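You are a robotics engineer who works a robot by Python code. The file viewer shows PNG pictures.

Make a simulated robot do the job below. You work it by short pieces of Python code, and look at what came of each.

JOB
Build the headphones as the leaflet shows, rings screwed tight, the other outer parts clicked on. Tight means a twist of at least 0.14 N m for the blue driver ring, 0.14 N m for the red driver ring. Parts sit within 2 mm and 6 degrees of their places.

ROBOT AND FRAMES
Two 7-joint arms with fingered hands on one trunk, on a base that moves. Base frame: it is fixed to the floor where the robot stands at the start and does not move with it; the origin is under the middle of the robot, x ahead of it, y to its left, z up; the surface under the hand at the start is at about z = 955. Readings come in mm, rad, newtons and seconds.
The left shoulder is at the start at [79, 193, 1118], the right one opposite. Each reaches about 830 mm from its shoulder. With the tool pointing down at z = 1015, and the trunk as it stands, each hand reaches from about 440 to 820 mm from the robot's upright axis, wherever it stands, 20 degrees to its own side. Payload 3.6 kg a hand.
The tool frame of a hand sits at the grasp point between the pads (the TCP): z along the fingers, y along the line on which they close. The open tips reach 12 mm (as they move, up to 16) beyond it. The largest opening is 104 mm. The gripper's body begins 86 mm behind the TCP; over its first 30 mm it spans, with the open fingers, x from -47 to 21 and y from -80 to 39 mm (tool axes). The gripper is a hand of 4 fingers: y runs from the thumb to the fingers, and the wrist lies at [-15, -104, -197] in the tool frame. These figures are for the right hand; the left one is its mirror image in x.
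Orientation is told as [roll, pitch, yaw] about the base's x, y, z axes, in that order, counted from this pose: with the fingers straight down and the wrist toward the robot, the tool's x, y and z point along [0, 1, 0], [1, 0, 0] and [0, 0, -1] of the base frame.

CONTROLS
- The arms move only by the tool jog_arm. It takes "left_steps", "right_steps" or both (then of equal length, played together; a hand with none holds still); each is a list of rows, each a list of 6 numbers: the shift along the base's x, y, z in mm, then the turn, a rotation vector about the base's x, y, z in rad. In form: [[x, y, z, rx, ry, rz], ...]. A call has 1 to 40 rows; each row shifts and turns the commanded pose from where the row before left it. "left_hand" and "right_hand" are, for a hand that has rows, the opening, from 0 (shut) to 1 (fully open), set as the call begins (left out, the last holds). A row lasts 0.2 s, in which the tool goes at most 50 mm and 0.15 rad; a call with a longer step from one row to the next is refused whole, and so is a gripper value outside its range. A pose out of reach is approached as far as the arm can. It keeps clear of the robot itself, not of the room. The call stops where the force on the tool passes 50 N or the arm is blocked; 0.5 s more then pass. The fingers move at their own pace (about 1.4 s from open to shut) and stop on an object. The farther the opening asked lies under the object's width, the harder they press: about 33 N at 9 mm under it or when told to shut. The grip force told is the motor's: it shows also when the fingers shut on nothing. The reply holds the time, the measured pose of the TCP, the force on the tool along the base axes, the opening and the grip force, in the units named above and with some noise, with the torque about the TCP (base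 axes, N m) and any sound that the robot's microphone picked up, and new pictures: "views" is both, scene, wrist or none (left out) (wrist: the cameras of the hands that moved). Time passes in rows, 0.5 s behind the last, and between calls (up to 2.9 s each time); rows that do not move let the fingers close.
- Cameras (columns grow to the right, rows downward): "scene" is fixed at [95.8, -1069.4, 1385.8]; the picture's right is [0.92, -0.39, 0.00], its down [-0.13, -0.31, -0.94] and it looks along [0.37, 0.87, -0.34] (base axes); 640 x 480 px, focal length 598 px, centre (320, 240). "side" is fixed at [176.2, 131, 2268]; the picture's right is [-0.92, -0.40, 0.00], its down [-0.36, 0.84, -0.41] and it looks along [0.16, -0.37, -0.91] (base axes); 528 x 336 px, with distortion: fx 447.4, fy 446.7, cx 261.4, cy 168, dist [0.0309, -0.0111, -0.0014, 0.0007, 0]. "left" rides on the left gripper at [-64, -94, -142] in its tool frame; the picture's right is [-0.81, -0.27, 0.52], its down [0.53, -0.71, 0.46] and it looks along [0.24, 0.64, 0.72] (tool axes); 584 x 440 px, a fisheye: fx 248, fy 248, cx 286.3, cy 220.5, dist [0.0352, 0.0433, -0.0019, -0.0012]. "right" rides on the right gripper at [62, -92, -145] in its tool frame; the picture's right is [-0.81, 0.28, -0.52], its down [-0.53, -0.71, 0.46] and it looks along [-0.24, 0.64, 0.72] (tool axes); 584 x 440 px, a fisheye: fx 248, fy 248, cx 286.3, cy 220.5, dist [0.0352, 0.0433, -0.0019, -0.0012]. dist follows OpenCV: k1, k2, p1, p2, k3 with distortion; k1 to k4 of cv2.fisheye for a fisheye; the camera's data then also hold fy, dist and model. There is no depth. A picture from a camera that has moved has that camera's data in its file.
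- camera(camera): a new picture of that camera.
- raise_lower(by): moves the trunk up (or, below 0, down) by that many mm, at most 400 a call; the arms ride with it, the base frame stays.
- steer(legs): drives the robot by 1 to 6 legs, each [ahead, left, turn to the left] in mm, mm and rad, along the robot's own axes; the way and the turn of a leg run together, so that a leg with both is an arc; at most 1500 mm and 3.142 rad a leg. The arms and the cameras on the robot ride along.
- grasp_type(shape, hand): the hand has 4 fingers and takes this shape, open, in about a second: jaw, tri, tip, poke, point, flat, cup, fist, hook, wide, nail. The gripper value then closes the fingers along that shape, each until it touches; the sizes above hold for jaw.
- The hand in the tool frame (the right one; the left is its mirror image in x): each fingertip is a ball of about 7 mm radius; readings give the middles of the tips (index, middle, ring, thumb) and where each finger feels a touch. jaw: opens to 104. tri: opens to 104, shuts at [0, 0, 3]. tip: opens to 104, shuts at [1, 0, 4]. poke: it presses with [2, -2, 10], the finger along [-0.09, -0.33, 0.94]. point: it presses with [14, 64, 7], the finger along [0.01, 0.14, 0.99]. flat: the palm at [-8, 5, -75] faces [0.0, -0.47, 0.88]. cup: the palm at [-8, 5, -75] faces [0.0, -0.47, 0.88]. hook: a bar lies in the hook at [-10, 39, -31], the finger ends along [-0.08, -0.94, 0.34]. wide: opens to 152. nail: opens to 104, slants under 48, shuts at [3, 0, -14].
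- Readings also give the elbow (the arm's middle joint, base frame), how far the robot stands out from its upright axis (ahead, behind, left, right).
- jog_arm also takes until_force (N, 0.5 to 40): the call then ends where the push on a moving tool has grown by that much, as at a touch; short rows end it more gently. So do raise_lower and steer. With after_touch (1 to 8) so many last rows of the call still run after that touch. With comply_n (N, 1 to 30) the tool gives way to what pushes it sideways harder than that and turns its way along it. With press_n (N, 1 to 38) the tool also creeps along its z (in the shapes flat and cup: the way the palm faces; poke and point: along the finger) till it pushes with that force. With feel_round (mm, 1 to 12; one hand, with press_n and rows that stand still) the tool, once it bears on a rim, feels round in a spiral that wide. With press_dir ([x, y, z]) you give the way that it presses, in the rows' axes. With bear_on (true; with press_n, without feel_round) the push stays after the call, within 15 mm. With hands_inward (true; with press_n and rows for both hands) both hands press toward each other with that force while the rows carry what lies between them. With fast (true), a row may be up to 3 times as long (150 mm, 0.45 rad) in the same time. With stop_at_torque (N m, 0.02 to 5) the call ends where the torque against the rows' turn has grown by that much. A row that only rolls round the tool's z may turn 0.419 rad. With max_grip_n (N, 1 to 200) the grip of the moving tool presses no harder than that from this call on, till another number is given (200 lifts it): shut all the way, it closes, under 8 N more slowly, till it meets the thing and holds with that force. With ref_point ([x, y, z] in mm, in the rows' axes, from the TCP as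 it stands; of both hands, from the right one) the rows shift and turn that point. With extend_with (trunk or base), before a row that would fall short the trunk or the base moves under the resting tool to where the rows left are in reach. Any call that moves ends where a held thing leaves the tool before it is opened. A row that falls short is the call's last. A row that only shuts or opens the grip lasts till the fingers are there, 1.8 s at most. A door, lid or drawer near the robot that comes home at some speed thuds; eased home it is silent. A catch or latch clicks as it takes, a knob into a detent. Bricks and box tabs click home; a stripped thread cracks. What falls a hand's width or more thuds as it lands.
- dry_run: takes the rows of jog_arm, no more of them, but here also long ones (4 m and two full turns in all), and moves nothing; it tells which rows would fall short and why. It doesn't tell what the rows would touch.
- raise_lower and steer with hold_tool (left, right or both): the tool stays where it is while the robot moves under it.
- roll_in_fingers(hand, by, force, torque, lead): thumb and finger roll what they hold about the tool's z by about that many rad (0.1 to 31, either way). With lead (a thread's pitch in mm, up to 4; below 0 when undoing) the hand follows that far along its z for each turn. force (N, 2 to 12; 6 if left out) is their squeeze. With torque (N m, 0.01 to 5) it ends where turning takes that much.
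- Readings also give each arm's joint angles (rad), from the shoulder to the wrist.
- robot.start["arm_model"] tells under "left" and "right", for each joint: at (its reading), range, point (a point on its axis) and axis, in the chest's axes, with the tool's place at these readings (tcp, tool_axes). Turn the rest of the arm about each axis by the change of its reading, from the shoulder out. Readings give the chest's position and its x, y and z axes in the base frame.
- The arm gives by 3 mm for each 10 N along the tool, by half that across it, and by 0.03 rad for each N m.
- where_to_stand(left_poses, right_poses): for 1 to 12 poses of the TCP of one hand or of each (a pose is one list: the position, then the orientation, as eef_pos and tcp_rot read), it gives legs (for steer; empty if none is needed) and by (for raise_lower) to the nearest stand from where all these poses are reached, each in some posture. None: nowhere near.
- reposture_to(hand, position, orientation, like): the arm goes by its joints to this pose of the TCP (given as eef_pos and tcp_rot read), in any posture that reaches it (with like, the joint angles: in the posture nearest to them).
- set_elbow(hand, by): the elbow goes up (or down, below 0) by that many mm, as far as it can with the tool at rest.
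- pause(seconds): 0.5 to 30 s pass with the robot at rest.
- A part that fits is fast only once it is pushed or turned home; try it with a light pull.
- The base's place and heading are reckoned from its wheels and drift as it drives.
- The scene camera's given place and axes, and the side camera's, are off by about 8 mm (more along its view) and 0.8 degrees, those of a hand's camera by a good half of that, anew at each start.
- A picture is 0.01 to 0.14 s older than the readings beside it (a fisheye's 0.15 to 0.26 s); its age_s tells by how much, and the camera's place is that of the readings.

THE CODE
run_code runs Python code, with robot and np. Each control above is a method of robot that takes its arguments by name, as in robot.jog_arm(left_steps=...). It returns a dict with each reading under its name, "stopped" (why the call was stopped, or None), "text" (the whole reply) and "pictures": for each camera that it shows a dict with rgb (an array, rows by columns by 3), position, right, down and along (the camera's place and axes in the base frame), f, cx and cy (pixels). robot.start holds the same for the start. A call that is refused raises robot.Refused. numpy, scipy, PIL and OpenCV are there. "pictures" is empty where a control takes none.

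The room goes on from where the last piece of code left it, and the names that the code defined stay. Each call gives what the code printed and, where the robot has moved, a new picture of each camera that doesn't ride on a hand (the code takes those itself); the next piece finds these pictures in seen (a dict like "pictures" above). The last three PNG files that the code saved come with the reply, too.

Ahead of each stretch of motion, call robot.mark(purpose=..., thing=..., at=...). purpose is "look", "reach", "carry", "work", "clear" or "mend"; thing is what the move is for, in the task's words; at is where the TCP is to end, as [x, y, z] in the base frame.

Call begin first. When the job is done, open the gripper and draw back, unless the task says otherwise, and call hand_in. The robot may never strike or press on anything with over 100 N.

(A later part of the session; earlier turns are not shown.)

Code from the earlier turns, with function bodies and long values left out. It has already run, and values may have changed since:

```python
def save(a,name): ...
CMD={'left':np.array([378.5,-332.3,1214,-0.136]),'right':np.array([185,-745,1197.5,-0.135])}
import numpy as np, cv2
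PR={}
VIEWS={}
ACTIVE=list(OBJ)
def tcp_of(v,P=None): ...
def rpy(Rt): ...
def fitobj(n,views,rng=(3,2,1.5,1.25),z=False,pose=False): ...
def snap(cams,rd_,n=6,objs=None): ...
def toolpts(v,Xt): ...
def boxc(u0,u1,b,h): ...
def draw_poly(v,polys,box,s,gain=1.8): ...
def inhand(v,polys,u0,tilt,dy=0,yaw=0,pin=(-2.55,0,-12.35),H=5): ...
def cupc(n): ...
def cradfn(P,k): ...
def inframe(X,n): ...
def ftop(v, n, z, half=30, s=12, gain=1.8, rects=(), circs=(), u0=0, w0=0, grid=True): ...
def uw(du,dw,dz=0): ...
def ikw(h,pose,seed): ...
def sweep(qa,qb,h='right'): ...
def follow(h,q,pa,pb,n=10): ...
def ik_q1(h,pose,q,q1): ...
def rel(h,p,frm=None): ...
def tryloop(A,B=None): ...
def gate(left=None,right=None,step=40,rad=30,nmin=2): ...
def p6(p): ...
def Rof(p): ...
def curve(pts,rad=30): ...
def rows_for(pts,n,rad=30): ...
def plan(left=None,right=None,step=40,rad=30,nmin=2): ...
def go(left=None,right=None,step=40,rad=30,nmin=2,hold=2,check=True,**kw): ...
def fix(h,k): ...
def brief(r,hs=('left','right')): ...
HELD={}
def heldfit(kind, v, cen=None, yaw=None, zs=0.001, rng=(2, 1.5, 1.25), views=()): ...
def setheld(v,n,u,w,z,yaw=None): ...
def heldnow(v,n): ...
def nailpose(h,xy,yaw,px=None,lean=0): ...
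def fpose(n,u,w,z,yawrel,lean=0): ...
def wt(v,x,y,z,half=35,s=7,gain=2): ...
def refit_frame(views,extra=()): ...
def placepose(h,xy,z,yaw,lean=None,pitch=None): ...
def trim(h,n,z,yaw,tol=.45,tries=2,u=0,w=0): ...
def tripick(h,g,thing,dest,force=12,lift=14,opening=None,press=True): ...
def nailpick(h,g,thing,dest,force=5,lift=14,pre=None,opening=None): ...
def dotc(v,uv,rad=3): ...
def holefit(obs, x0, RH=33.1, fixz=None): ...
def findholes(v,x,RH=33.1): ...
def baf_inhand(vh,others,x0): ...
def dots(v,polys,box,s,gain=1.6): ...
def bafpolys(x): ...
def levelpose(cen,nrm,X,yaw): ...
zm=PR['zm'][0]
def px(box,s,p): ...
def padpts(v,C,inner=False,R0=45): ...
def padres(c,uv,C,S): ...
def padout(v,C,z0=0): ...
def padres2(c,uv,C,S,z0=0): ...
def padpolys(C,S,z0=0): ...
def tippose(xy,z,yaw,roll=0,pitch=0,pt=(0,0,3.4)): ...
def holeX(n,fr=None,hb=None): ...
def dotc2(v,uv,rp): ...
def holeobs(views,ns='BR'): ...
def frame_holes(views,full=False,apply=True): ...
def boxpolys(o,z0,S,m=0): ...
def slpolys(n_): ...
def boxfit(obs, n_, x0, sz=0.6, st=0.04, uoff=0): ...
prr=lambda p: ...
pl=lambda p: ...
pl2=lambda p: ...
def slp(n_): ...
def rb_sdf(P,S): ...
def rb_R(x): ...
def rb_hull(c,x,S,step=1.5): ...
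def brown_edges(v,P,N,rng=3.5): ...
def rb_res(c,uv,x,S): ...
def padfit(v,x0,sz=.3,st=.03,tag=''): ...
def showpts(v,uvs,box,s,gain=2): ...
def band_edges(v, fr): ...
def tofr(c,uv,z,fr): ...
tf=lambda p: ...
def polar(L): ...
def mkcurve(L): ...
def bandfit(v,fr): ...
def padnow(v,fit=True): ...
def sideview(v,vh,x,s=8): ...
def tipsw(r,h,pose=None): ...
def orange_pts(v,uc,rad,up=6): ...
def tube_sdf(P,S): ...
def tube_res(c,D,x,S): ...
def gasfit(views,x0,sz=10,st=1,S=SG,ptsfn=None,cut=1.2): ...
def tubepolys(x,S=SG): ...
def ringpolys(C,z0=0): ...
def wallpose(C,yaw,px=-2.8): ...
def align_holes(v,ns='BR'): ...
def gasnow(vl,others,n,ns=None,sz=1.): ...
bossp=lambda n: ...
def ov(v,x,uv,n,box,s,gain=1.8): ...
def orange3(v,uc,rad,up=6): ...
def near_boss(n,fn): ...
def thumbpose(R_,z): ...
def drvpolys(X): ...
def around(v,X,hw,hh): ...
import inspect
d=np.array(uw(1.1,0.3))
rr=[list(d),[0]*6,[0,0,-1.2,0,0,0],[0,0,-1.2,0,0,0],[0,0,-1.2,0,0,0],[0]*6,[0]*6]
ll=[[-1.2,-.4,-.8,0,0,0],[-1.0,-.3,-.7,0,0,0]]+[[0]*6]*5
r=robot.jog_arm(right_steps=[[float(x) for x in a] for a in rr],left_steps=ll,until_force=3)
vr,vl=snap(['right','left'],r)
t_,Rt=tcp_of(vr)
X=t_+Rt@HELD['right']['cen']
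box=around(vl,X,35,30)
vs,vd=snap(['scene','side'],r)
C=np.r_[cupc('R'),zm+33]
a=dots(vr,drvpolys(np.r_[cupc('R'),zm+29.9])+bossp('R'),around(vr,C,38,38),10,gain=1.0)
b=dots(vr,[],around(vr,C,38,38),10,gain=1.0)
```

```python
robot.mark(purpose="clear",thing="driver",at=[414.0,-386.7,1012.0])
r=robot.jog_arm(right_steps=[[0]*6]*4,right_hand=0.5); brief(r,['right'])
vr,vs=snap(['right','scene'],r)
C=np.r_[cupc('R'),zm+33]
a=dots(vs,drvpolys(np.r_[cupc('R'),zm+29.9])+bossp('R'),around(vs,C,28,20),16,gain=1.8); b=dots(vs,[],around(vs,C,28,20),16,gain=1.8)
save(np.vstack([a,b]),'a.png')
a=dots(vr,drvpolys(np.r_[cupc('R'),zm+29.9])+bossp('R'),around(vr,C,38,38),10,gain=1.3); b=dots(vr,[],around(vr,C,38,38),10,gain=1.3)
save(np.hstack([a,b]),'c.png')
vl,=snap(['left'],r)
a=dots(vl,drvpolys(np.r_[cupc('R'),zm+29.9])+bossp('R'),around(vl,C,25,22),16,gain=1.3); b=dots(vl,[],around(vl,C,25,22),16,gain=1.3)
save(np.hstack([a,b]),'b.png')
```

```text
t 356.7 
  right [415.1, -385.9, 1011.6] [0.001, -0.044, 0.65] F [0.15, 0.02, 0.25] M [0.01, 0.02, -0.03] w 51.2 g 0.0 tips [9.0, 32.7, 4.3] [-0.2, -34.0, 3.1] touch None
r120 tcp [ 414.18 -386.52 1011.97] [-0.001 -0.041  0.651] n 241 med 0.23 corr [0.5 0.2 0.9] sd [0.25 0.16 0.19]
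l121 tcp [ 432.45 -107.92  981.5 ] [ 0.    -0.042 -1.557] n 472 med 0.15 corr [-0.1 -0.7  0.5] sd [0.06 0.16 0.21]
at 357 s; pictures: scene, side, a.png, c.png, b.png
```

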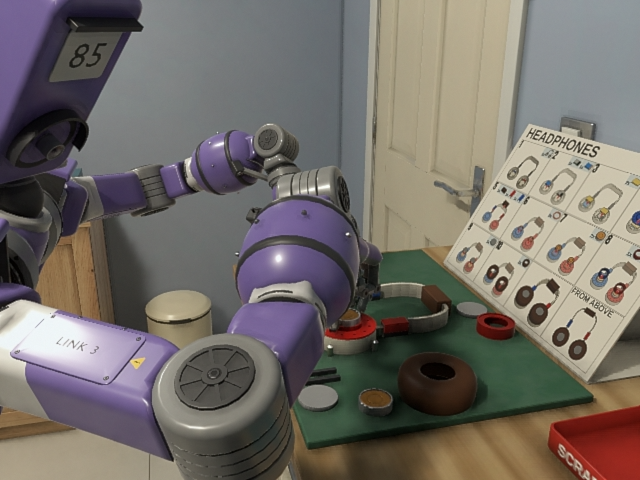

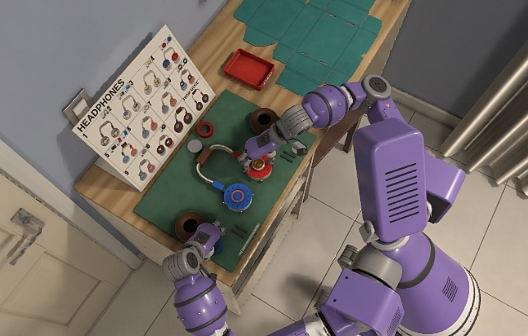

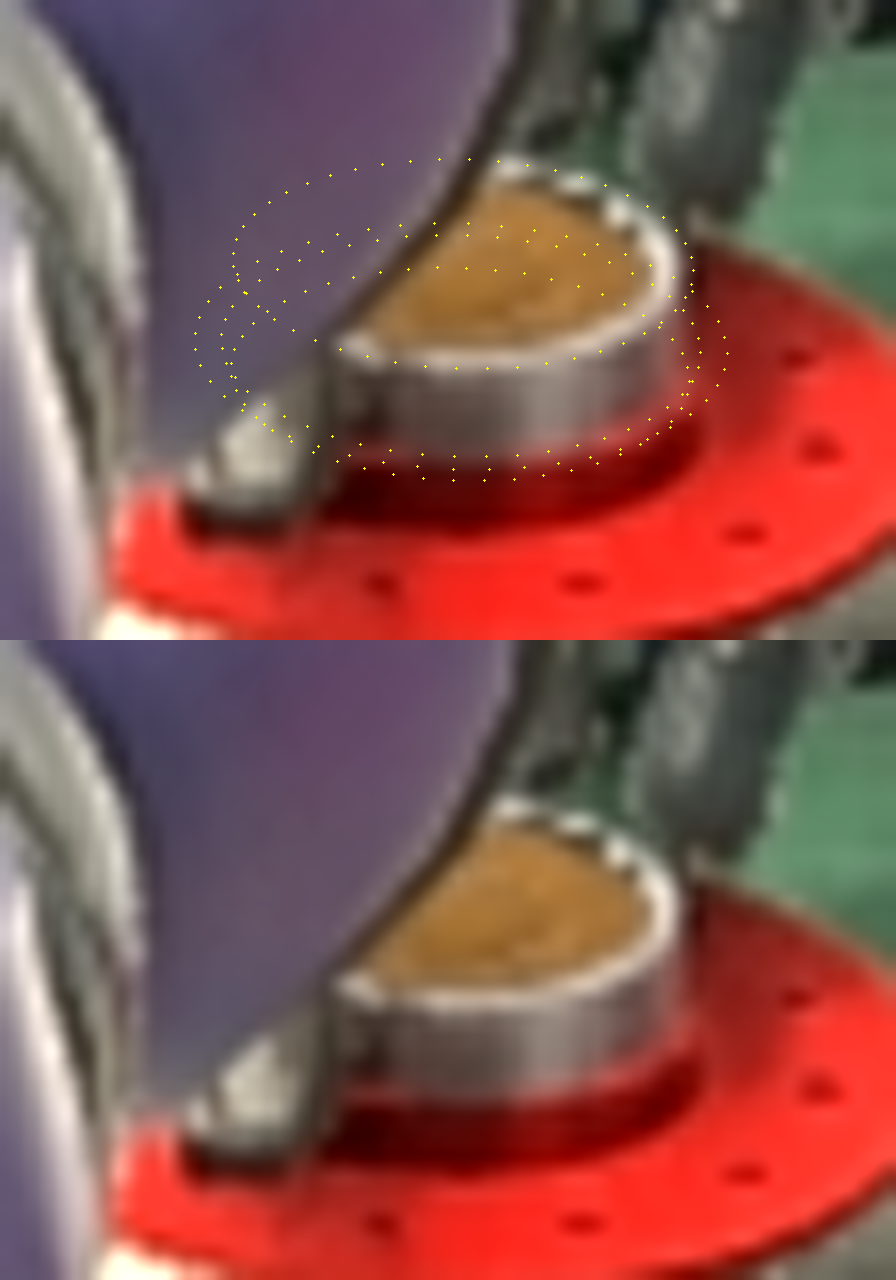

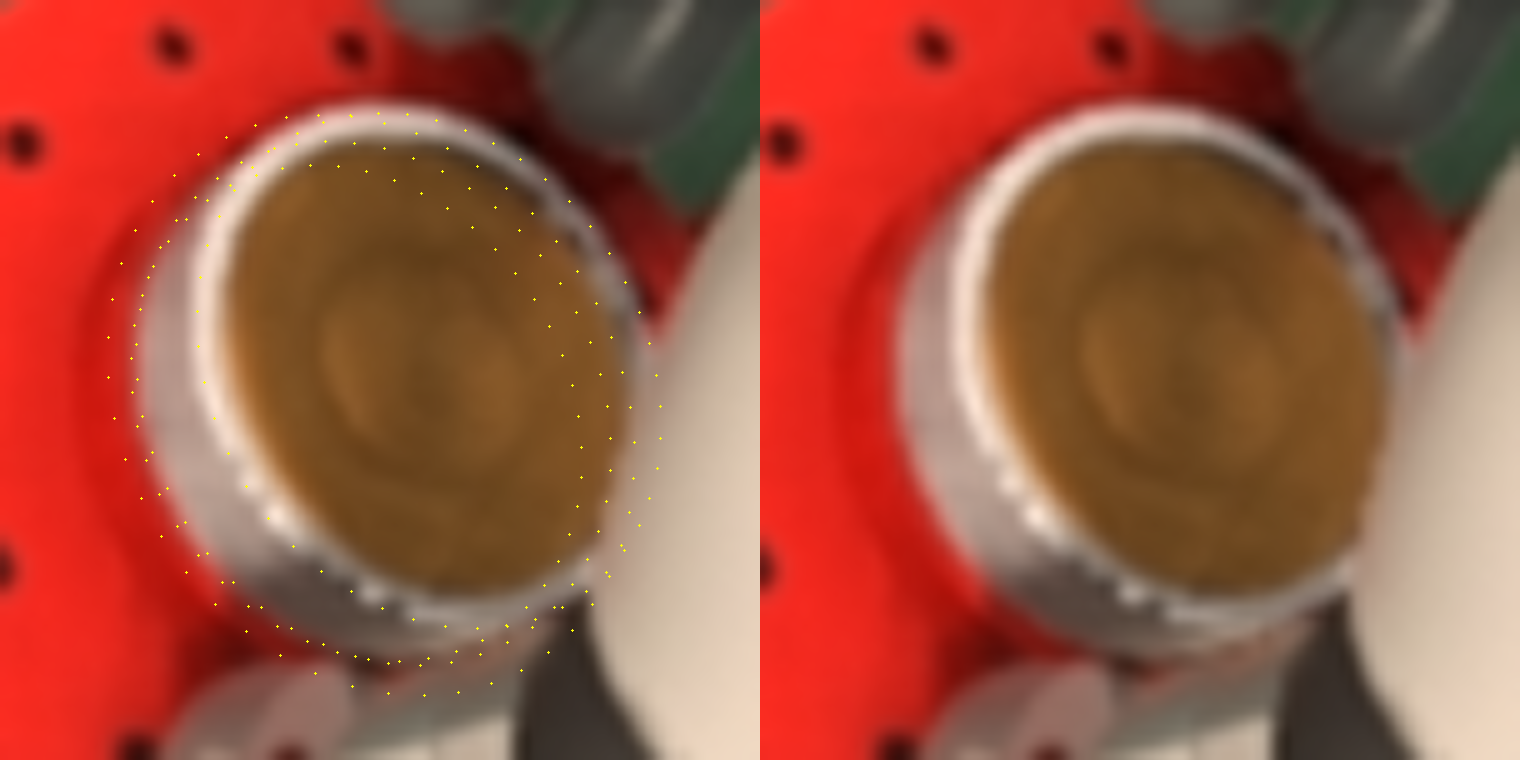

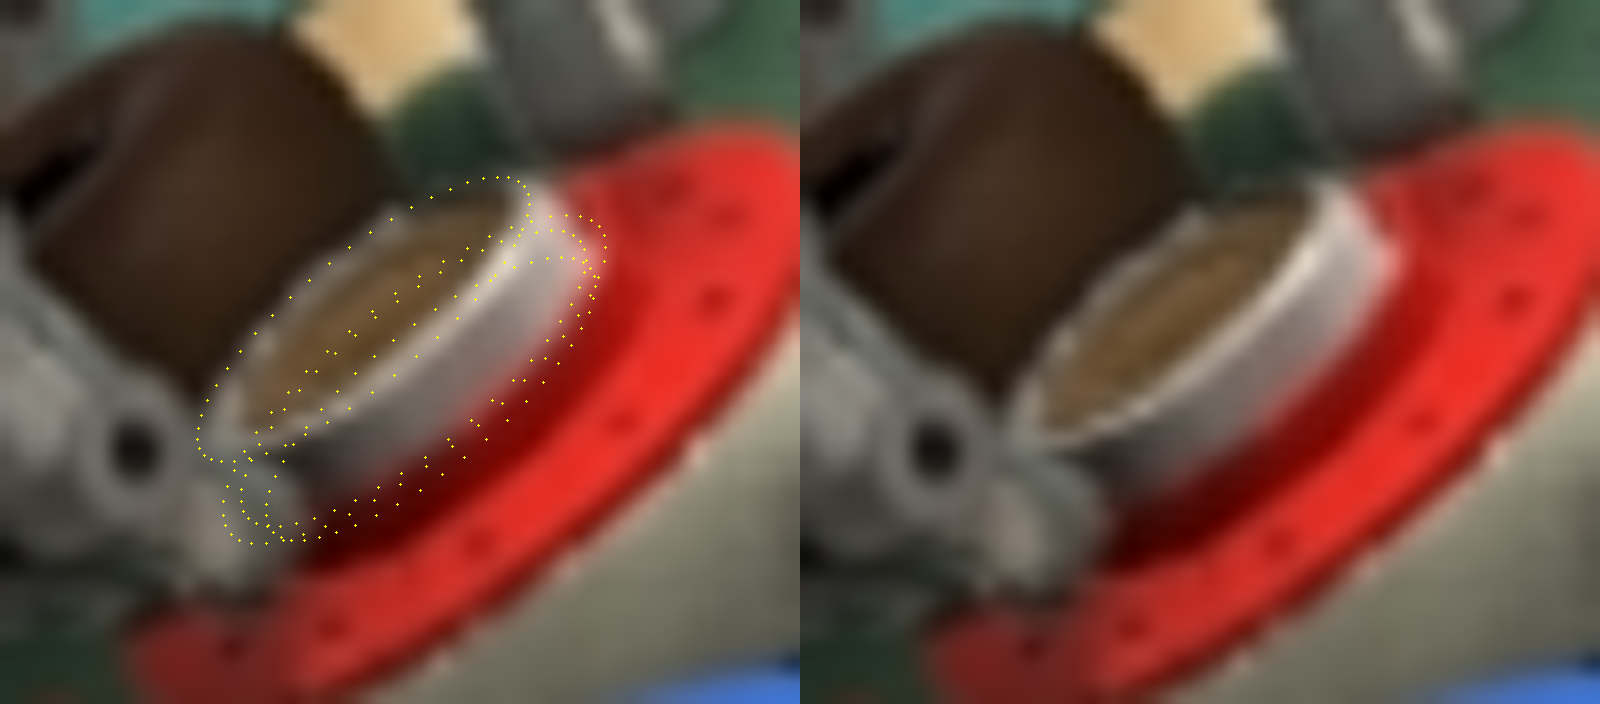

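```python
fix('right',vr)
print(PR['o_drv2'])
gD2=tippose(PR['o_drv2'][:2],9.0,1.2,0,-0.05); print(gD2)
c=CMD['right'].copy()
wps=[c+[0,0,28,0,0,0],np.r_[392,-500,zm+66,1.05,0,-.05],gD2+[0,0,22,0,0,0]]
robot.mark(purpose="reach",thing="second driver",at=[float(x) for x in gD2[:3]])
r=go(right=wps,left=[CMD['left']],step=40,rad=22,left_hand=0,right_hand=0.5)
vr,vl=snap(['right','left'],r)
fitobj('drv2',[vr]); 
X=np.r_[PR['o_drv2'][:2],zm]
save(dots(vr,drvpolys(X),around(vr,X,75,65),6),'a.png')
X=np.r_[PR['o_ringB2'][:2],zm]
save(dots(vl,ringpolys(X[:2]),around(vl,X,60,55),7),'b.png')
```

```text
[ 381.027 -542.24 ]
[ 380.965 -542.399  979.714    1.2      0.      -0.05 ]
t 359.1 
  left [435.8, -106.5, 981.1] [-0.001, -0.045, -1.555] F [-0.18, -0.2, -0.16] M [0.0, -0.02, 0.01] w 47.0 g 10.1 tips [-8.4, 29.9, 4.1] [-1.2, -32.5, 2.6] touch [[-8.7, 24.3, 4.1], [8.1, 24.8, 3.1], None, [1.7, -27.6, 2.9]]
  right [381.1, -540.7, 1001.7] [-0.002, -0.053, 1.199] F [0.23, 0.16, -0.16] M [-0.02, 0.0, -0.02] w 51.1 g 0.2 tips [9.0, 32.7, 4.3] [-0.2, -34.0, 3.1] touch None
r122 tcp [ 381.99 -541.24 1000.22] [-0.002 -0.053  1.2  ] n 441 med 0.13 corr [ 0.2  0.6 -0.5] sd [0.07 0.13 0.18]
l122 tcp [ 432.36 -107.83  981.31] [ 0.    -0.042 -1.556] n 450 med 0.16 corr [-0.2 -0.7  0.3] sd [0.07 0.23 0.25]
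drv2 [ 381.08  -542.428] z [-0.] sd [0.082 0.106] n 53 med 0.11
at 359 s; pictures: scene, side, a.png, b.png
```

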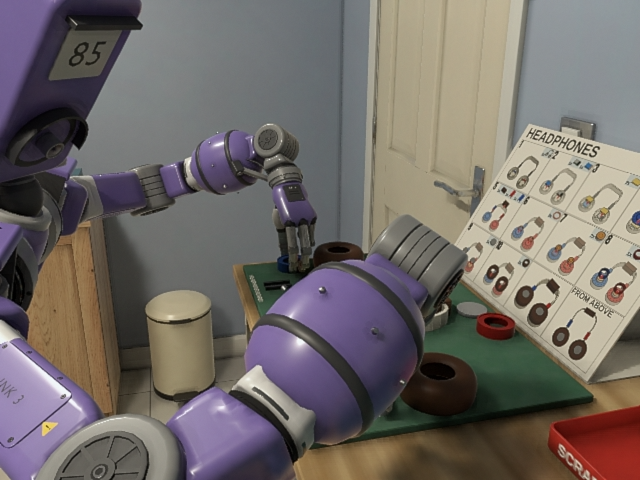

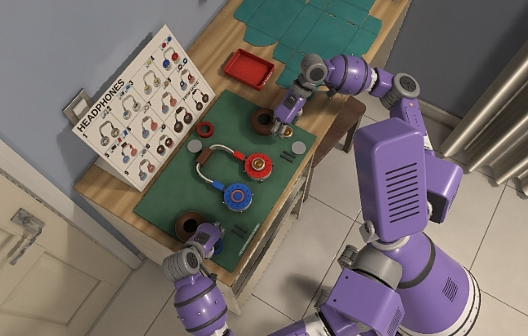

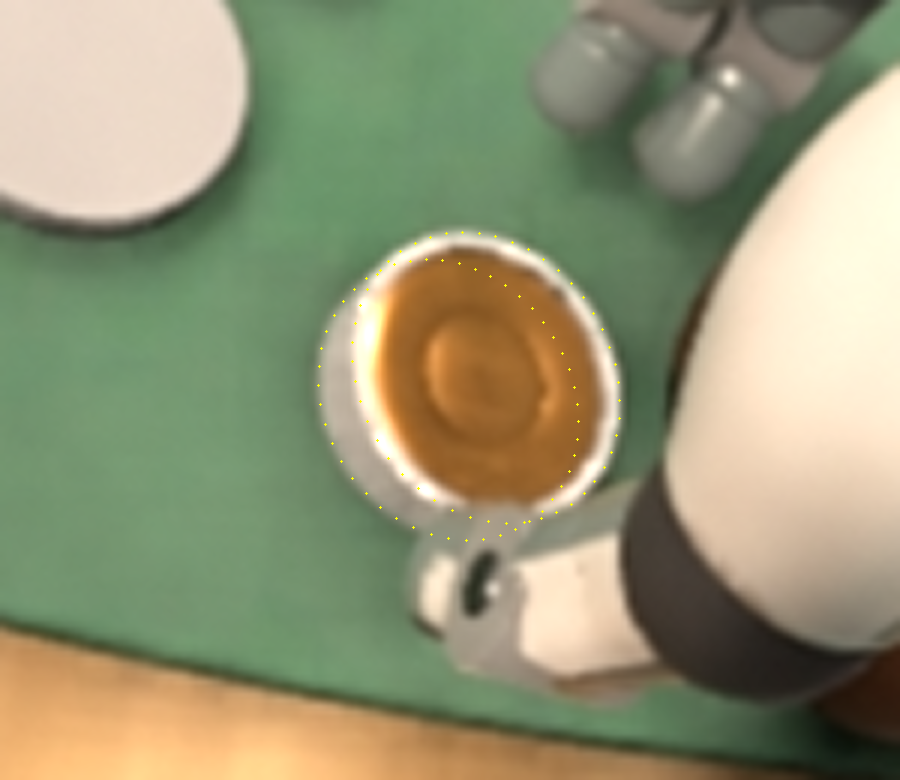

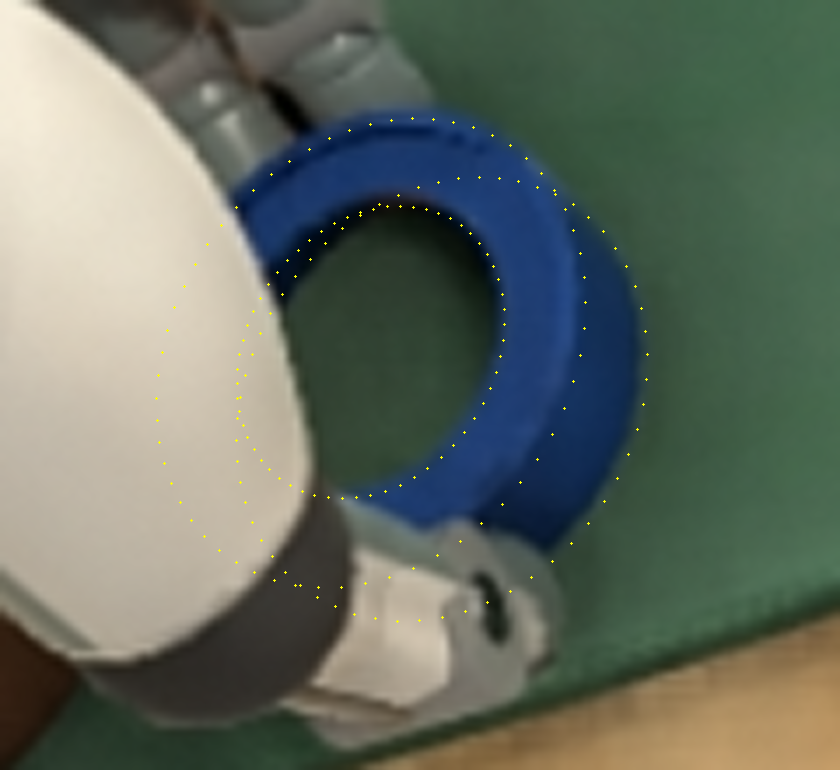

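```python
fix('right',vr); fix('left',vl)
ACTIVE.remove('ringB2')
t_,Rt=tcp_of(vl); cen=Rt.T@(np.r_[PR['o_ringB2'][:2]+[0,-1],zm]-t_)
if 'ringB2' in vl['objs']:
    vl['objs'].remove('ringB2'); vl['E']=[e for e in vl['E'] if e['obj']!='ringB2']
n=heldfit('ring',vl,cen=cen,yaw=None)
HELD['left']['nrm']=Rt.T@np.array([0,0,1.]); print(HELD['left'])
HL0=dict(HELD['left'])
gD2=tippose(PR['o_drv2'][:2],9.0,1.2,0,-0.05)
cl=CMD['left'].copy()
robot.mark(purpose="reach",thing="second driver",at=[float(x) for x in gD2[:3]])
r=go(right=[gD2+[0,0,0.6,0,0,0]],left=[cl+[0,0,21,0,0,0]],step=10,rad=8,until_force=4)
vr,vl=snap(['right','left'],r)
print(tcp_of(vr)[0]-gD2[:3])
t_,Rt=tcp_of(vl); X=t_+Rt@HELD['left']['cen']
save(dots(vl,ringpolys(X[:2],X[2]-zm),around(vl,X,60,55),7),'b.png')
X=np.r_[PR['o_drv2'][:2],zm]
save(dots(vr,drvpolys(X),around(vr,X,75,65),6),'a.png')
```

```text
held_l122 [ 433.353 -107.753] z [0.] sd [0.086 0.107] n 71 med 0.22
in hand [ 0.99 -0.65 13.98] None
{'cen': array([ 0.988, -0.655, 13.977]), 'yaw': None, 'name': 'held_l122', 'X': array([ 433.353, -107.753,  967.319]), 'nrm': array([ 0.   ,  0.042, -0.999])}
t 360.6 
  left [434.9, -105.6, 1001.4] [-0.001, -0.045, -1.555] F [0.12, 0.18, 0.03] M [0.01, -0.05, 0.0] w 47.0 g 9.8 tips [-8.4, 29.9, 4.1] [-1.2, -32.5, 2.6] touch [[-7.8, 25.4, 4.6], [7.9, 25.4, 3.1], None, [0.5, -27.2, 3.4]]
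  right [380.9, -543.9, 980.9] [-0.001, -0.05, 1.198] F [0.18, -0.3, 0.83] M [-0.01, -0.01, -0.01] w 51.1 g 0.0 tips [9.0, 32.7, 4.3] [-0.2, -34.0, 3.1] touch [None, None, None, [4.2, -37.9, 11.8]]
r123 tcp [ 381.09 -544.01  980.03] [-0.    -0.051  1.198] n 413 med 0.12 corr [ 1.5  1.6 -0.8] sd [0.05 0.13 0.16]
l123 tcp [ 432.4  -108.08 1002.23] [ 0.001 -0.041 -1.557] n 347 med 0.13 corr [ 0.3 -2.1  0.2] sd [0.11 0.32 0.41]
[ 0.074 -1.423  0.314]
at 361 s; pictures: scene, side, b.png, a.png
```

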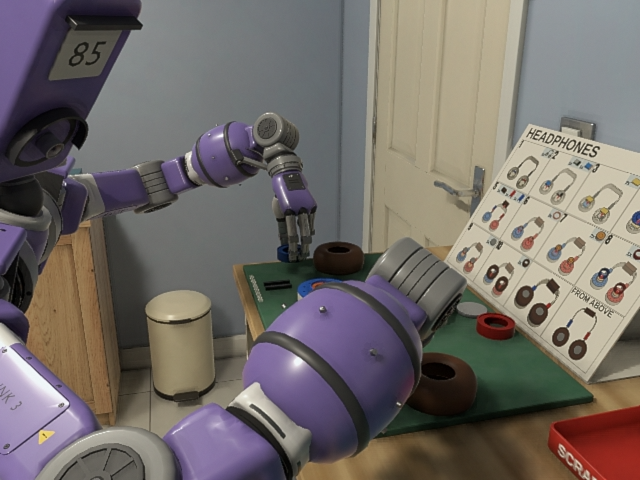

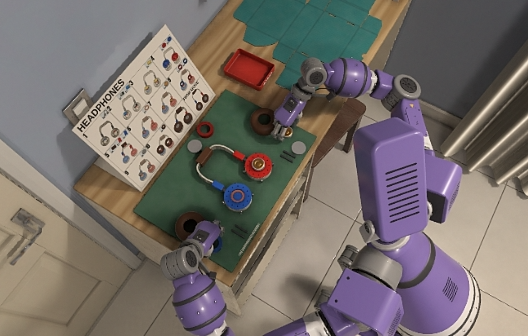

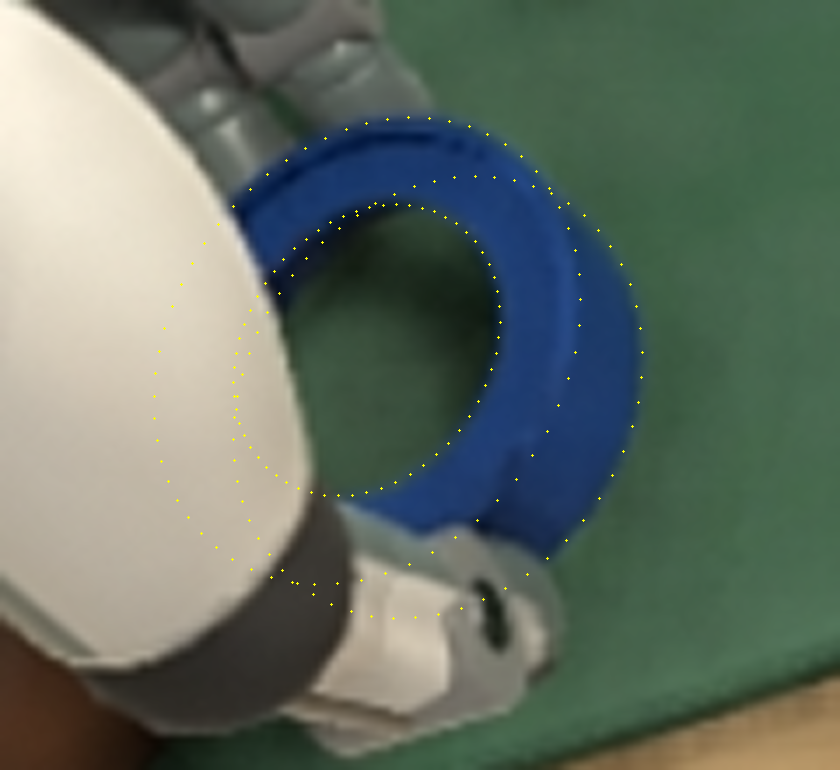

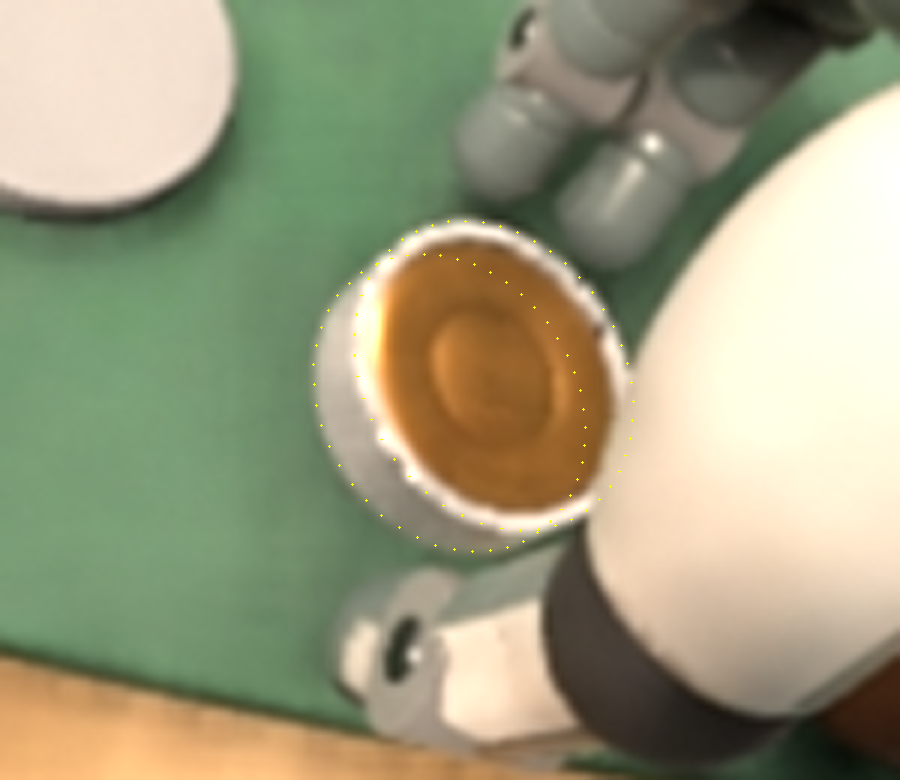

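```python
robot.mark(purpose="reach",thing="second driver",at=[381.0,-542.6,980.3])
r=robot.jog_arm(right_steps=[[0,1.3,0.3,0,0,0]]+[[0]*6]*4,right_hand=0,max_grip_n=9); brief(r,['right'])
vr,=snap(['right'],r); fix('right',vr)
ACTIVE.remove('drv2')
if 'drv2' in vr['objs']:
    vr['objs'].remove('drv2'); vr['E']=[e for e in vr['E'] if e['obj']!='drv2']
t_,Rt=tcp_of(vr); cen=Rt.T@(np.r_[PR['o_drv2'][:2],zm]-t_)
n=heldfit('drv',vr,cen=cen,yaw=None); HELD['right']['nrm']=Rt.T@np.array([0,0,1.])
X=t_+Rt@HELD['right']['cen']
save(dots(vr,drvpolys(X),around(vr,X,55,50),8),'a.png')
```

```text
t 362.0 
  right [382.0, -541.9, 981.4] [-0.001, -0.051, 1.2] F [0.11, -0.02, 0.14] M [0.0, -0.02, 0.02] w 33.2 g 8.6 tips [9.1, 22.8, 3.8] [0.0, -25.6, 2.9] touch [[5.4, 17.3, 4.4], [-6.9, 18.3, 4.1], None, [0.0, -20.0, 2.6]]
r124 tcp [ 381.46 -543.3   980.22] [-0.001 -0.051  1.199] n 384 med 0.16 corr [ 0.6 -0.1 -0.4] sd [0.06 0.18 0.19]
held_r124 [ 380.966 -544.225] z [0.] sd [0.085 0.15 ] n 33 med 0.21
in hand [ 0.13 -1.69 12.83] None
at 362 s; pictures: scene, side, a.png
```

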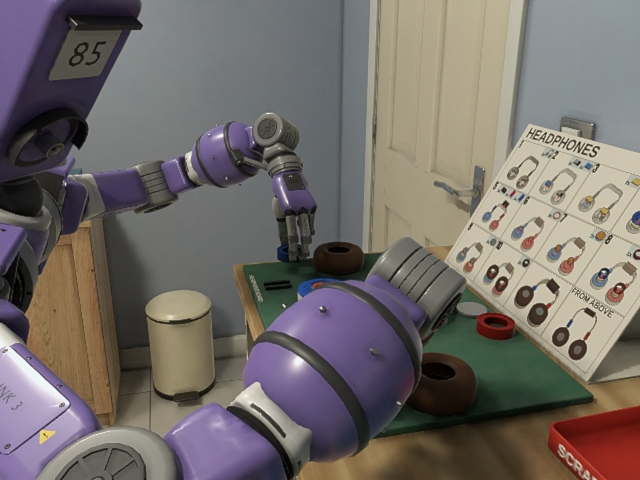

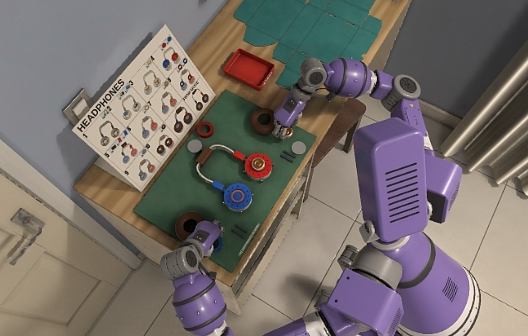

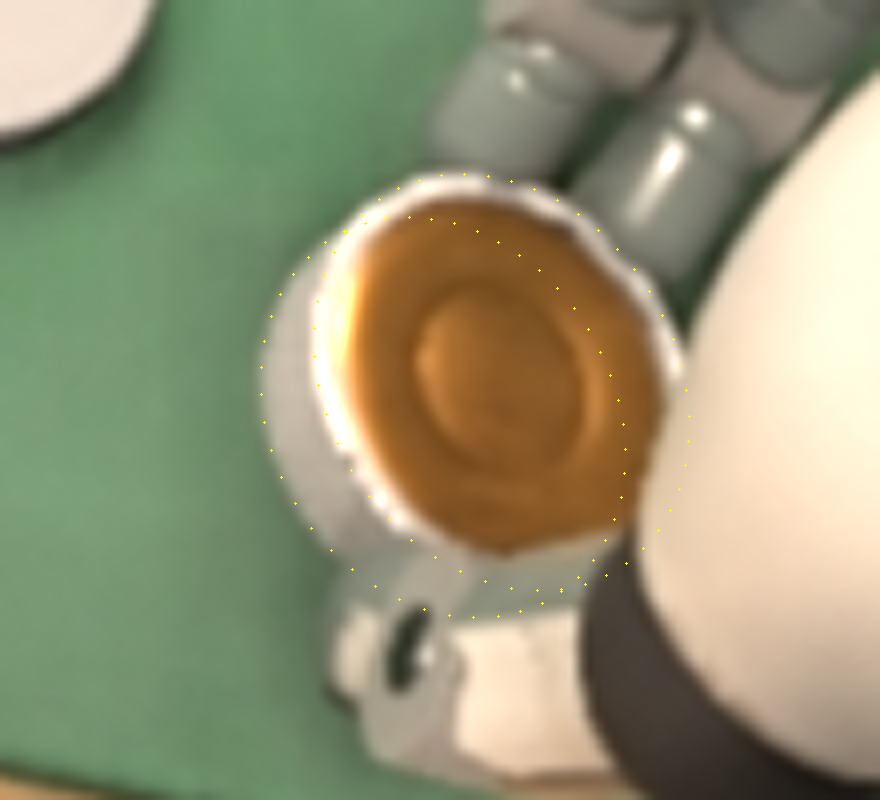

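```python
c=CMD['right'].copy(); cl=CMD['left'].copy()
gp=placepose('right',cupc('B'),37.5,0.7); print(gp)
wps=[c+[0,0,35,0,0,0],np.r_[395,-470,zm+76,1.05,0,-.05],np.r_[422,-310,zm+76,.75,0,-.05],gp+[0,0,10,0,0,0],gp]
wl=[cl+[0,5,22,-0.0,0,0],np.r_[438,-85,zm+75,-0.35,0,-.05]]
robot.mark(purpose="carry",thing="second driver",at=[float(x) for x in gp[:3]])
r=go(right=wps,left=wl,step=38,rad=22)
vr,vl=snap(['right','left'],r)
e,z=heldnow(vr,'B'); t_,Rt=tcp_of(vr); X=t_+Rt@HELD['right']['cen']
save(dots(vr,drvpolys(X)+bossp('B'),around(vr,X,55,50),8,gain=1.3),'a.png')
save(dots(vl,drvpolys(X)+bossp('B'),around(vl,X,35,32),12,gain=1.5),'b.png')
t_,Rt=tcp_of(vl); X=t_+Rt@HELD['left']['cen']
save(dots(vl,ringpolys(X[:2],X[2]-zm),around(vl,X,60,55),7),'c.png')
frame_holes([vr],apply=False); frame_holes([vl],apply=False)
```

```text
[ 431.398 -267.593 1017.72     0.7      0.      -0.05 ]
t 365.5 
  left [439.8, -83.4, 1041.9] [-0.002, -0.046, -0.349] F [-0.22, 0.02, -0.14] M [0.01, 0.01, -0.02] w 46.5 g 10.1 tips [-8.1, 28.5, 4.2] [0.3, -32.2, 3.3] touch [[-7.5, 24.0, 3.6], [7.9, 24.7, 2.3], None, [0.0, -27.5, 3.3]]
  right [430.2, -266.2, 1018.6] [0.0, -0.047, 0.702] F [0.11, 0.21, -0.06] M [0.01, 0.02, -0.01] w 33.3 g 8.9 tips [7.9, 21.8, 4.0] [0.0, -25.6, 2.9] touch [[6.3, 17.4, 3.7], [-6.8, 18.3, 3.8], None, [-0.8, -20.0, 3.8]]
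r125 tcp [ 429.58 -266.19 1018.3 ] [ 0.    -0.046  0.704] n 128 med 0.1 corr [-0.2  0.9  0. ] sd [0.21 0.2  0.42]
l125 tcp [ 437.92  -83.94 1042.5 ] [ 0.    -0.041 -0.35 ] n 126 med 0.21 corr [-0.5  0.2  0.2] sd [0.36 0.19 0.29]
part at u,w [-2.02  1.11] z 38.09 yaw None
frame [ 422.061 -328.14    -0.136]  {'r125B': 5, 'r125R': 6} med px 0.13
frame [ 421.647 -327.275   -0.131]  {'l125B': 6, 'l125R': 5} med px 0.14
at 366 s; pictures: scene, side, a.png, b.png, c.png
```

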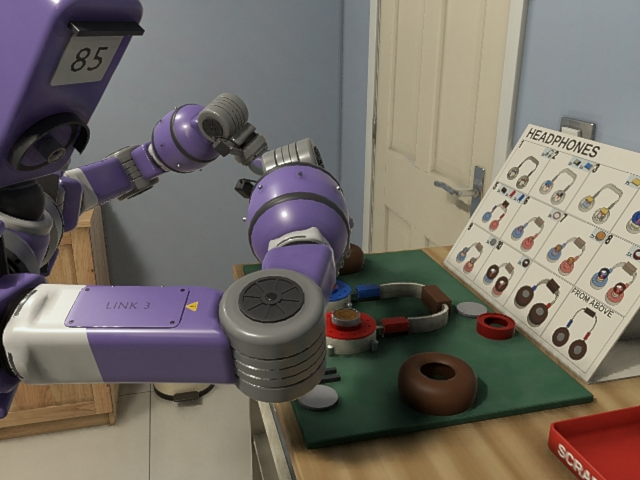

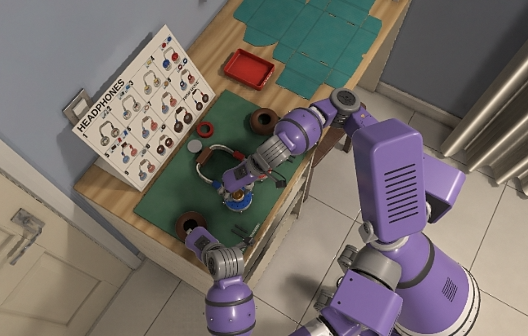

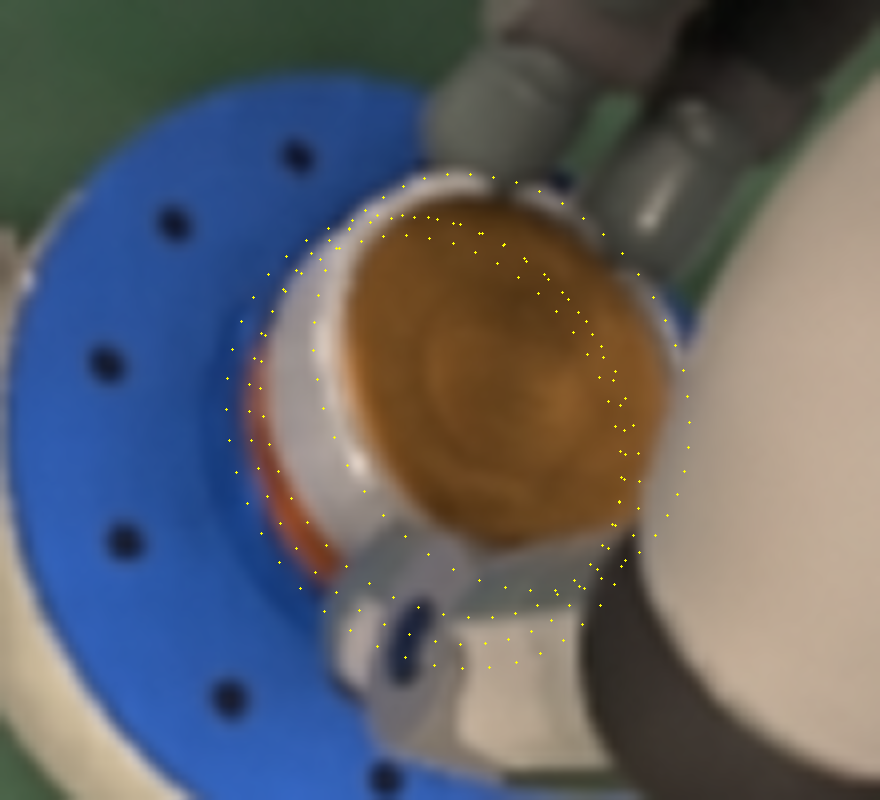

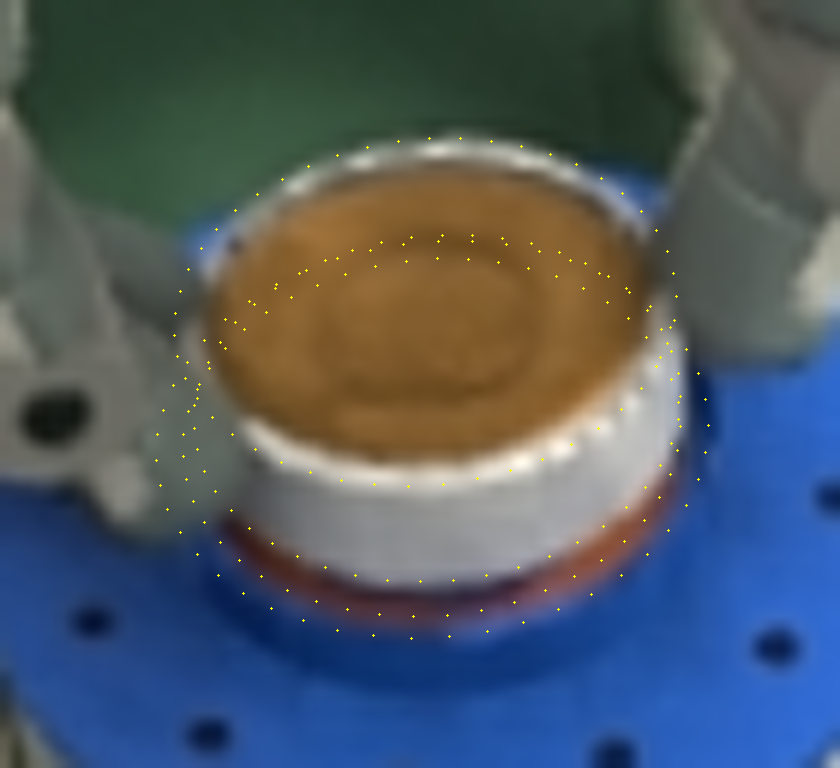

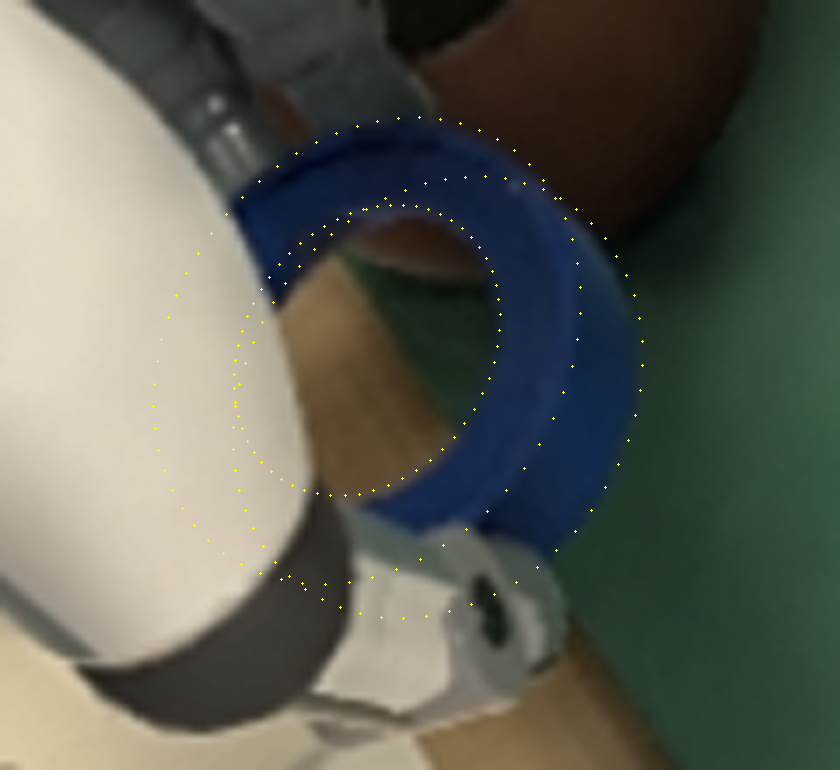

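```python
robot.mark(purpose="carry",thing="second driver",at=[431.4,-267.6,1010.8])
d=np.array(uw(1.9,-1.3,-2.0))
rr=[list(d*.55),list(d*.45),[0,0,-1.5,0,0,0],[0,0,-1.5,0,0,0],[0,0,-1.4,0,0,0],[0,0,-1.2,0,0,0],[0]*6,[0]*6]
r=robot.jog_arm(right_steps=[[float(x) for x in a] for a in rr],until_force=3); brief(r,['right'])
vr,vl=snap(['right','left'],r); fix('right',vr)
e,z=heldnow(vr,'B'); t_,Rt=tcp_of(vr); X=t_+Rt@HELD['right']['cen']
X0=np.r_[cupc('B'),zm+29.9]
save(dots(vr,drvpolys(X0)+bossp('B'),around(vr,X,55,50),8,gain=1.3),'a.png')
save(dots(vl,drvpolys(X0)+bossp('B'),around(vl,X,35,32),12,gain=1.5),'b.png')
frame_holes([vr],apply=False); frame_holes([vl],apply=False)
```

```text
t 367.4 
  right [431.5, -267.9, 1012.2] [-0.002, -0.047, 0.702] F [-0.3, -0.01, 0.99] M [-0.04, 0.02, 0.02] w 33.1 g 8.9 tips [7.9, 21.8, 4.0] [0.0, -25.6, 2.9] touch [[7.3, 17.7, 3.7], [-6.7, 18.3, 5.4], None, [-0.3, -19.4, 3.1]]
r126 tcp [ 431.48 -267.89 1011.14] [-0.002 -0.046  0.705] n 129 med 0.11 corr [0.3 1.3 0.4] sd [0.2  0.21 0.41]
l126 tcp [ 437.52  -83.75 1042.72] [ 0.001 -0.042 -0.35 ] n 119 med 0.19 corr [-0.8  0.3  0.4] sd [0.35 0.19 0.29]
part at u,w [ 0.1  -0.34] z 30.92 yaw None
frame [ 422.178 -328.331   -0.134]  {'r126B': 5, 'r126R': 7} med px 0.22
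frame [ 421.675 -327.294   -0.128]  {'l126B': 5, 'l126R': 5} med px 0.11
at 367 s; pictures: scene, side, a.png, b.png
```

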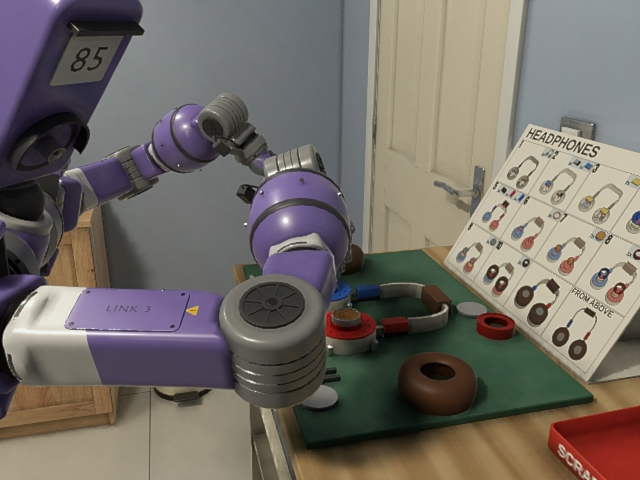

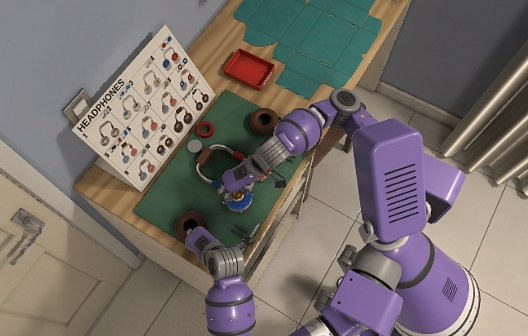

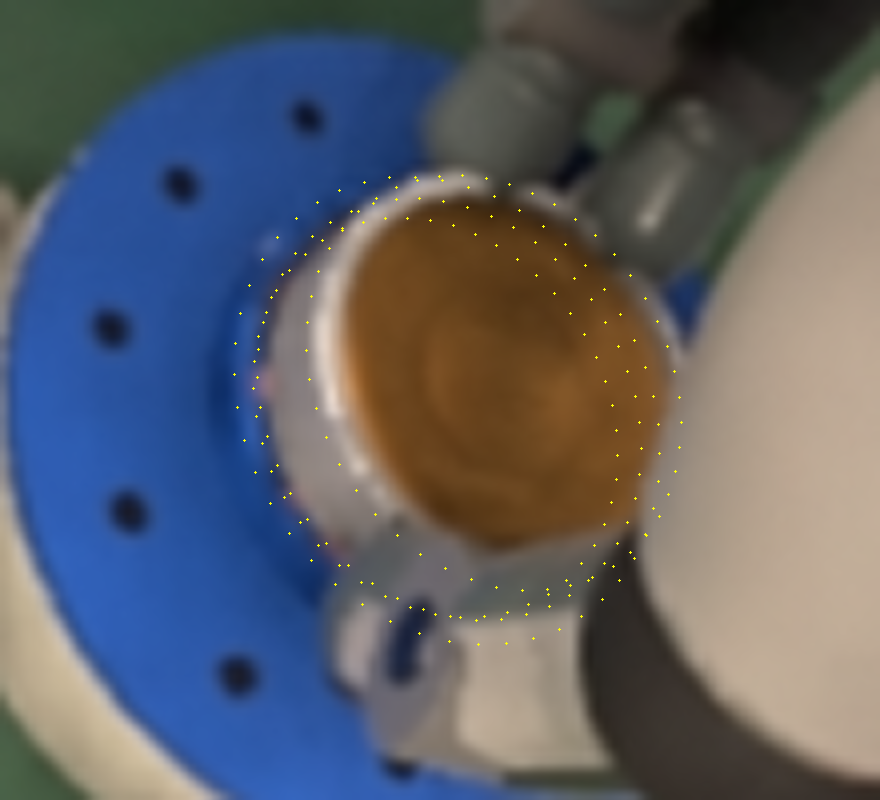

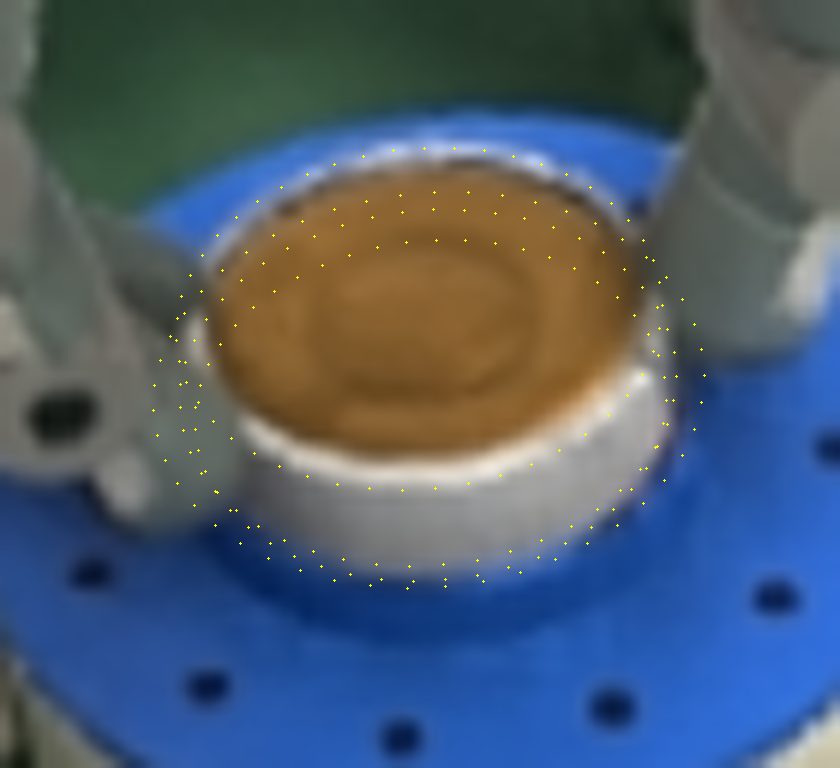

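```python
robot.mark(purpose="clear",thing="second driver",at=[431.5,-267.9,1011.2])
r=robot.jog_arm(right_steps=[[0]*6]*4,right_hand=0.64); brief(r,['right'])
vr,vl=snap(['right','left'],r); fix('right',vr); fix('left',vl)
X0=np.r_[cupc('B'),zm+29.9]
save(dots(vr,drvpolys(X0)+bossp('B'),around(vr,X0,55,50),8,gain=1.3),'a.png')
save(dots(vl,drvpolys(X0)+bossp('B'),around(vl,X0,35,32),12,gain=1.5),'b.png')
print(PR['o_ringR'],PR['o_discF'],PR['o_discN'])
X=np.r_[PR['o_ringR'][:2],zm]; 
save(np.clip(vl['pic']['rgb']*1.5,0,255),'c.png')
```

```text
t 369.4 
  right [431.5, -267.9, 1011.8] [0.0, -0.047, 0.702] F [-0.14, -0.15, 0.53] M [0.03, -0.01, 0.0] w 67.9 g 0.0 tips [8.6, 40.4, 4.2] [0.0, -40.9, 3.0] touch None
r127 tcp [ 431.45 -267.82 1010.67] [-0.001 -0.045  0.705] n 128 med 0.11 corr [0.2 1.3 0.3] sd [0.2  0.21 0.41]
l127 tcp [ 437.86  -83.82 1042.61] [ 0.001 -0.041 -0.35 ] n 121 med 0.21 corr [-0.5  0.3  0.3] sd [0.35 0.19 0.29]
[ 629.573 -442.368] [ 636.77  -376.414] [ 324.008 -505.541]
at 369 s; pictures: scene, side, a.png, b.png, c.png
```

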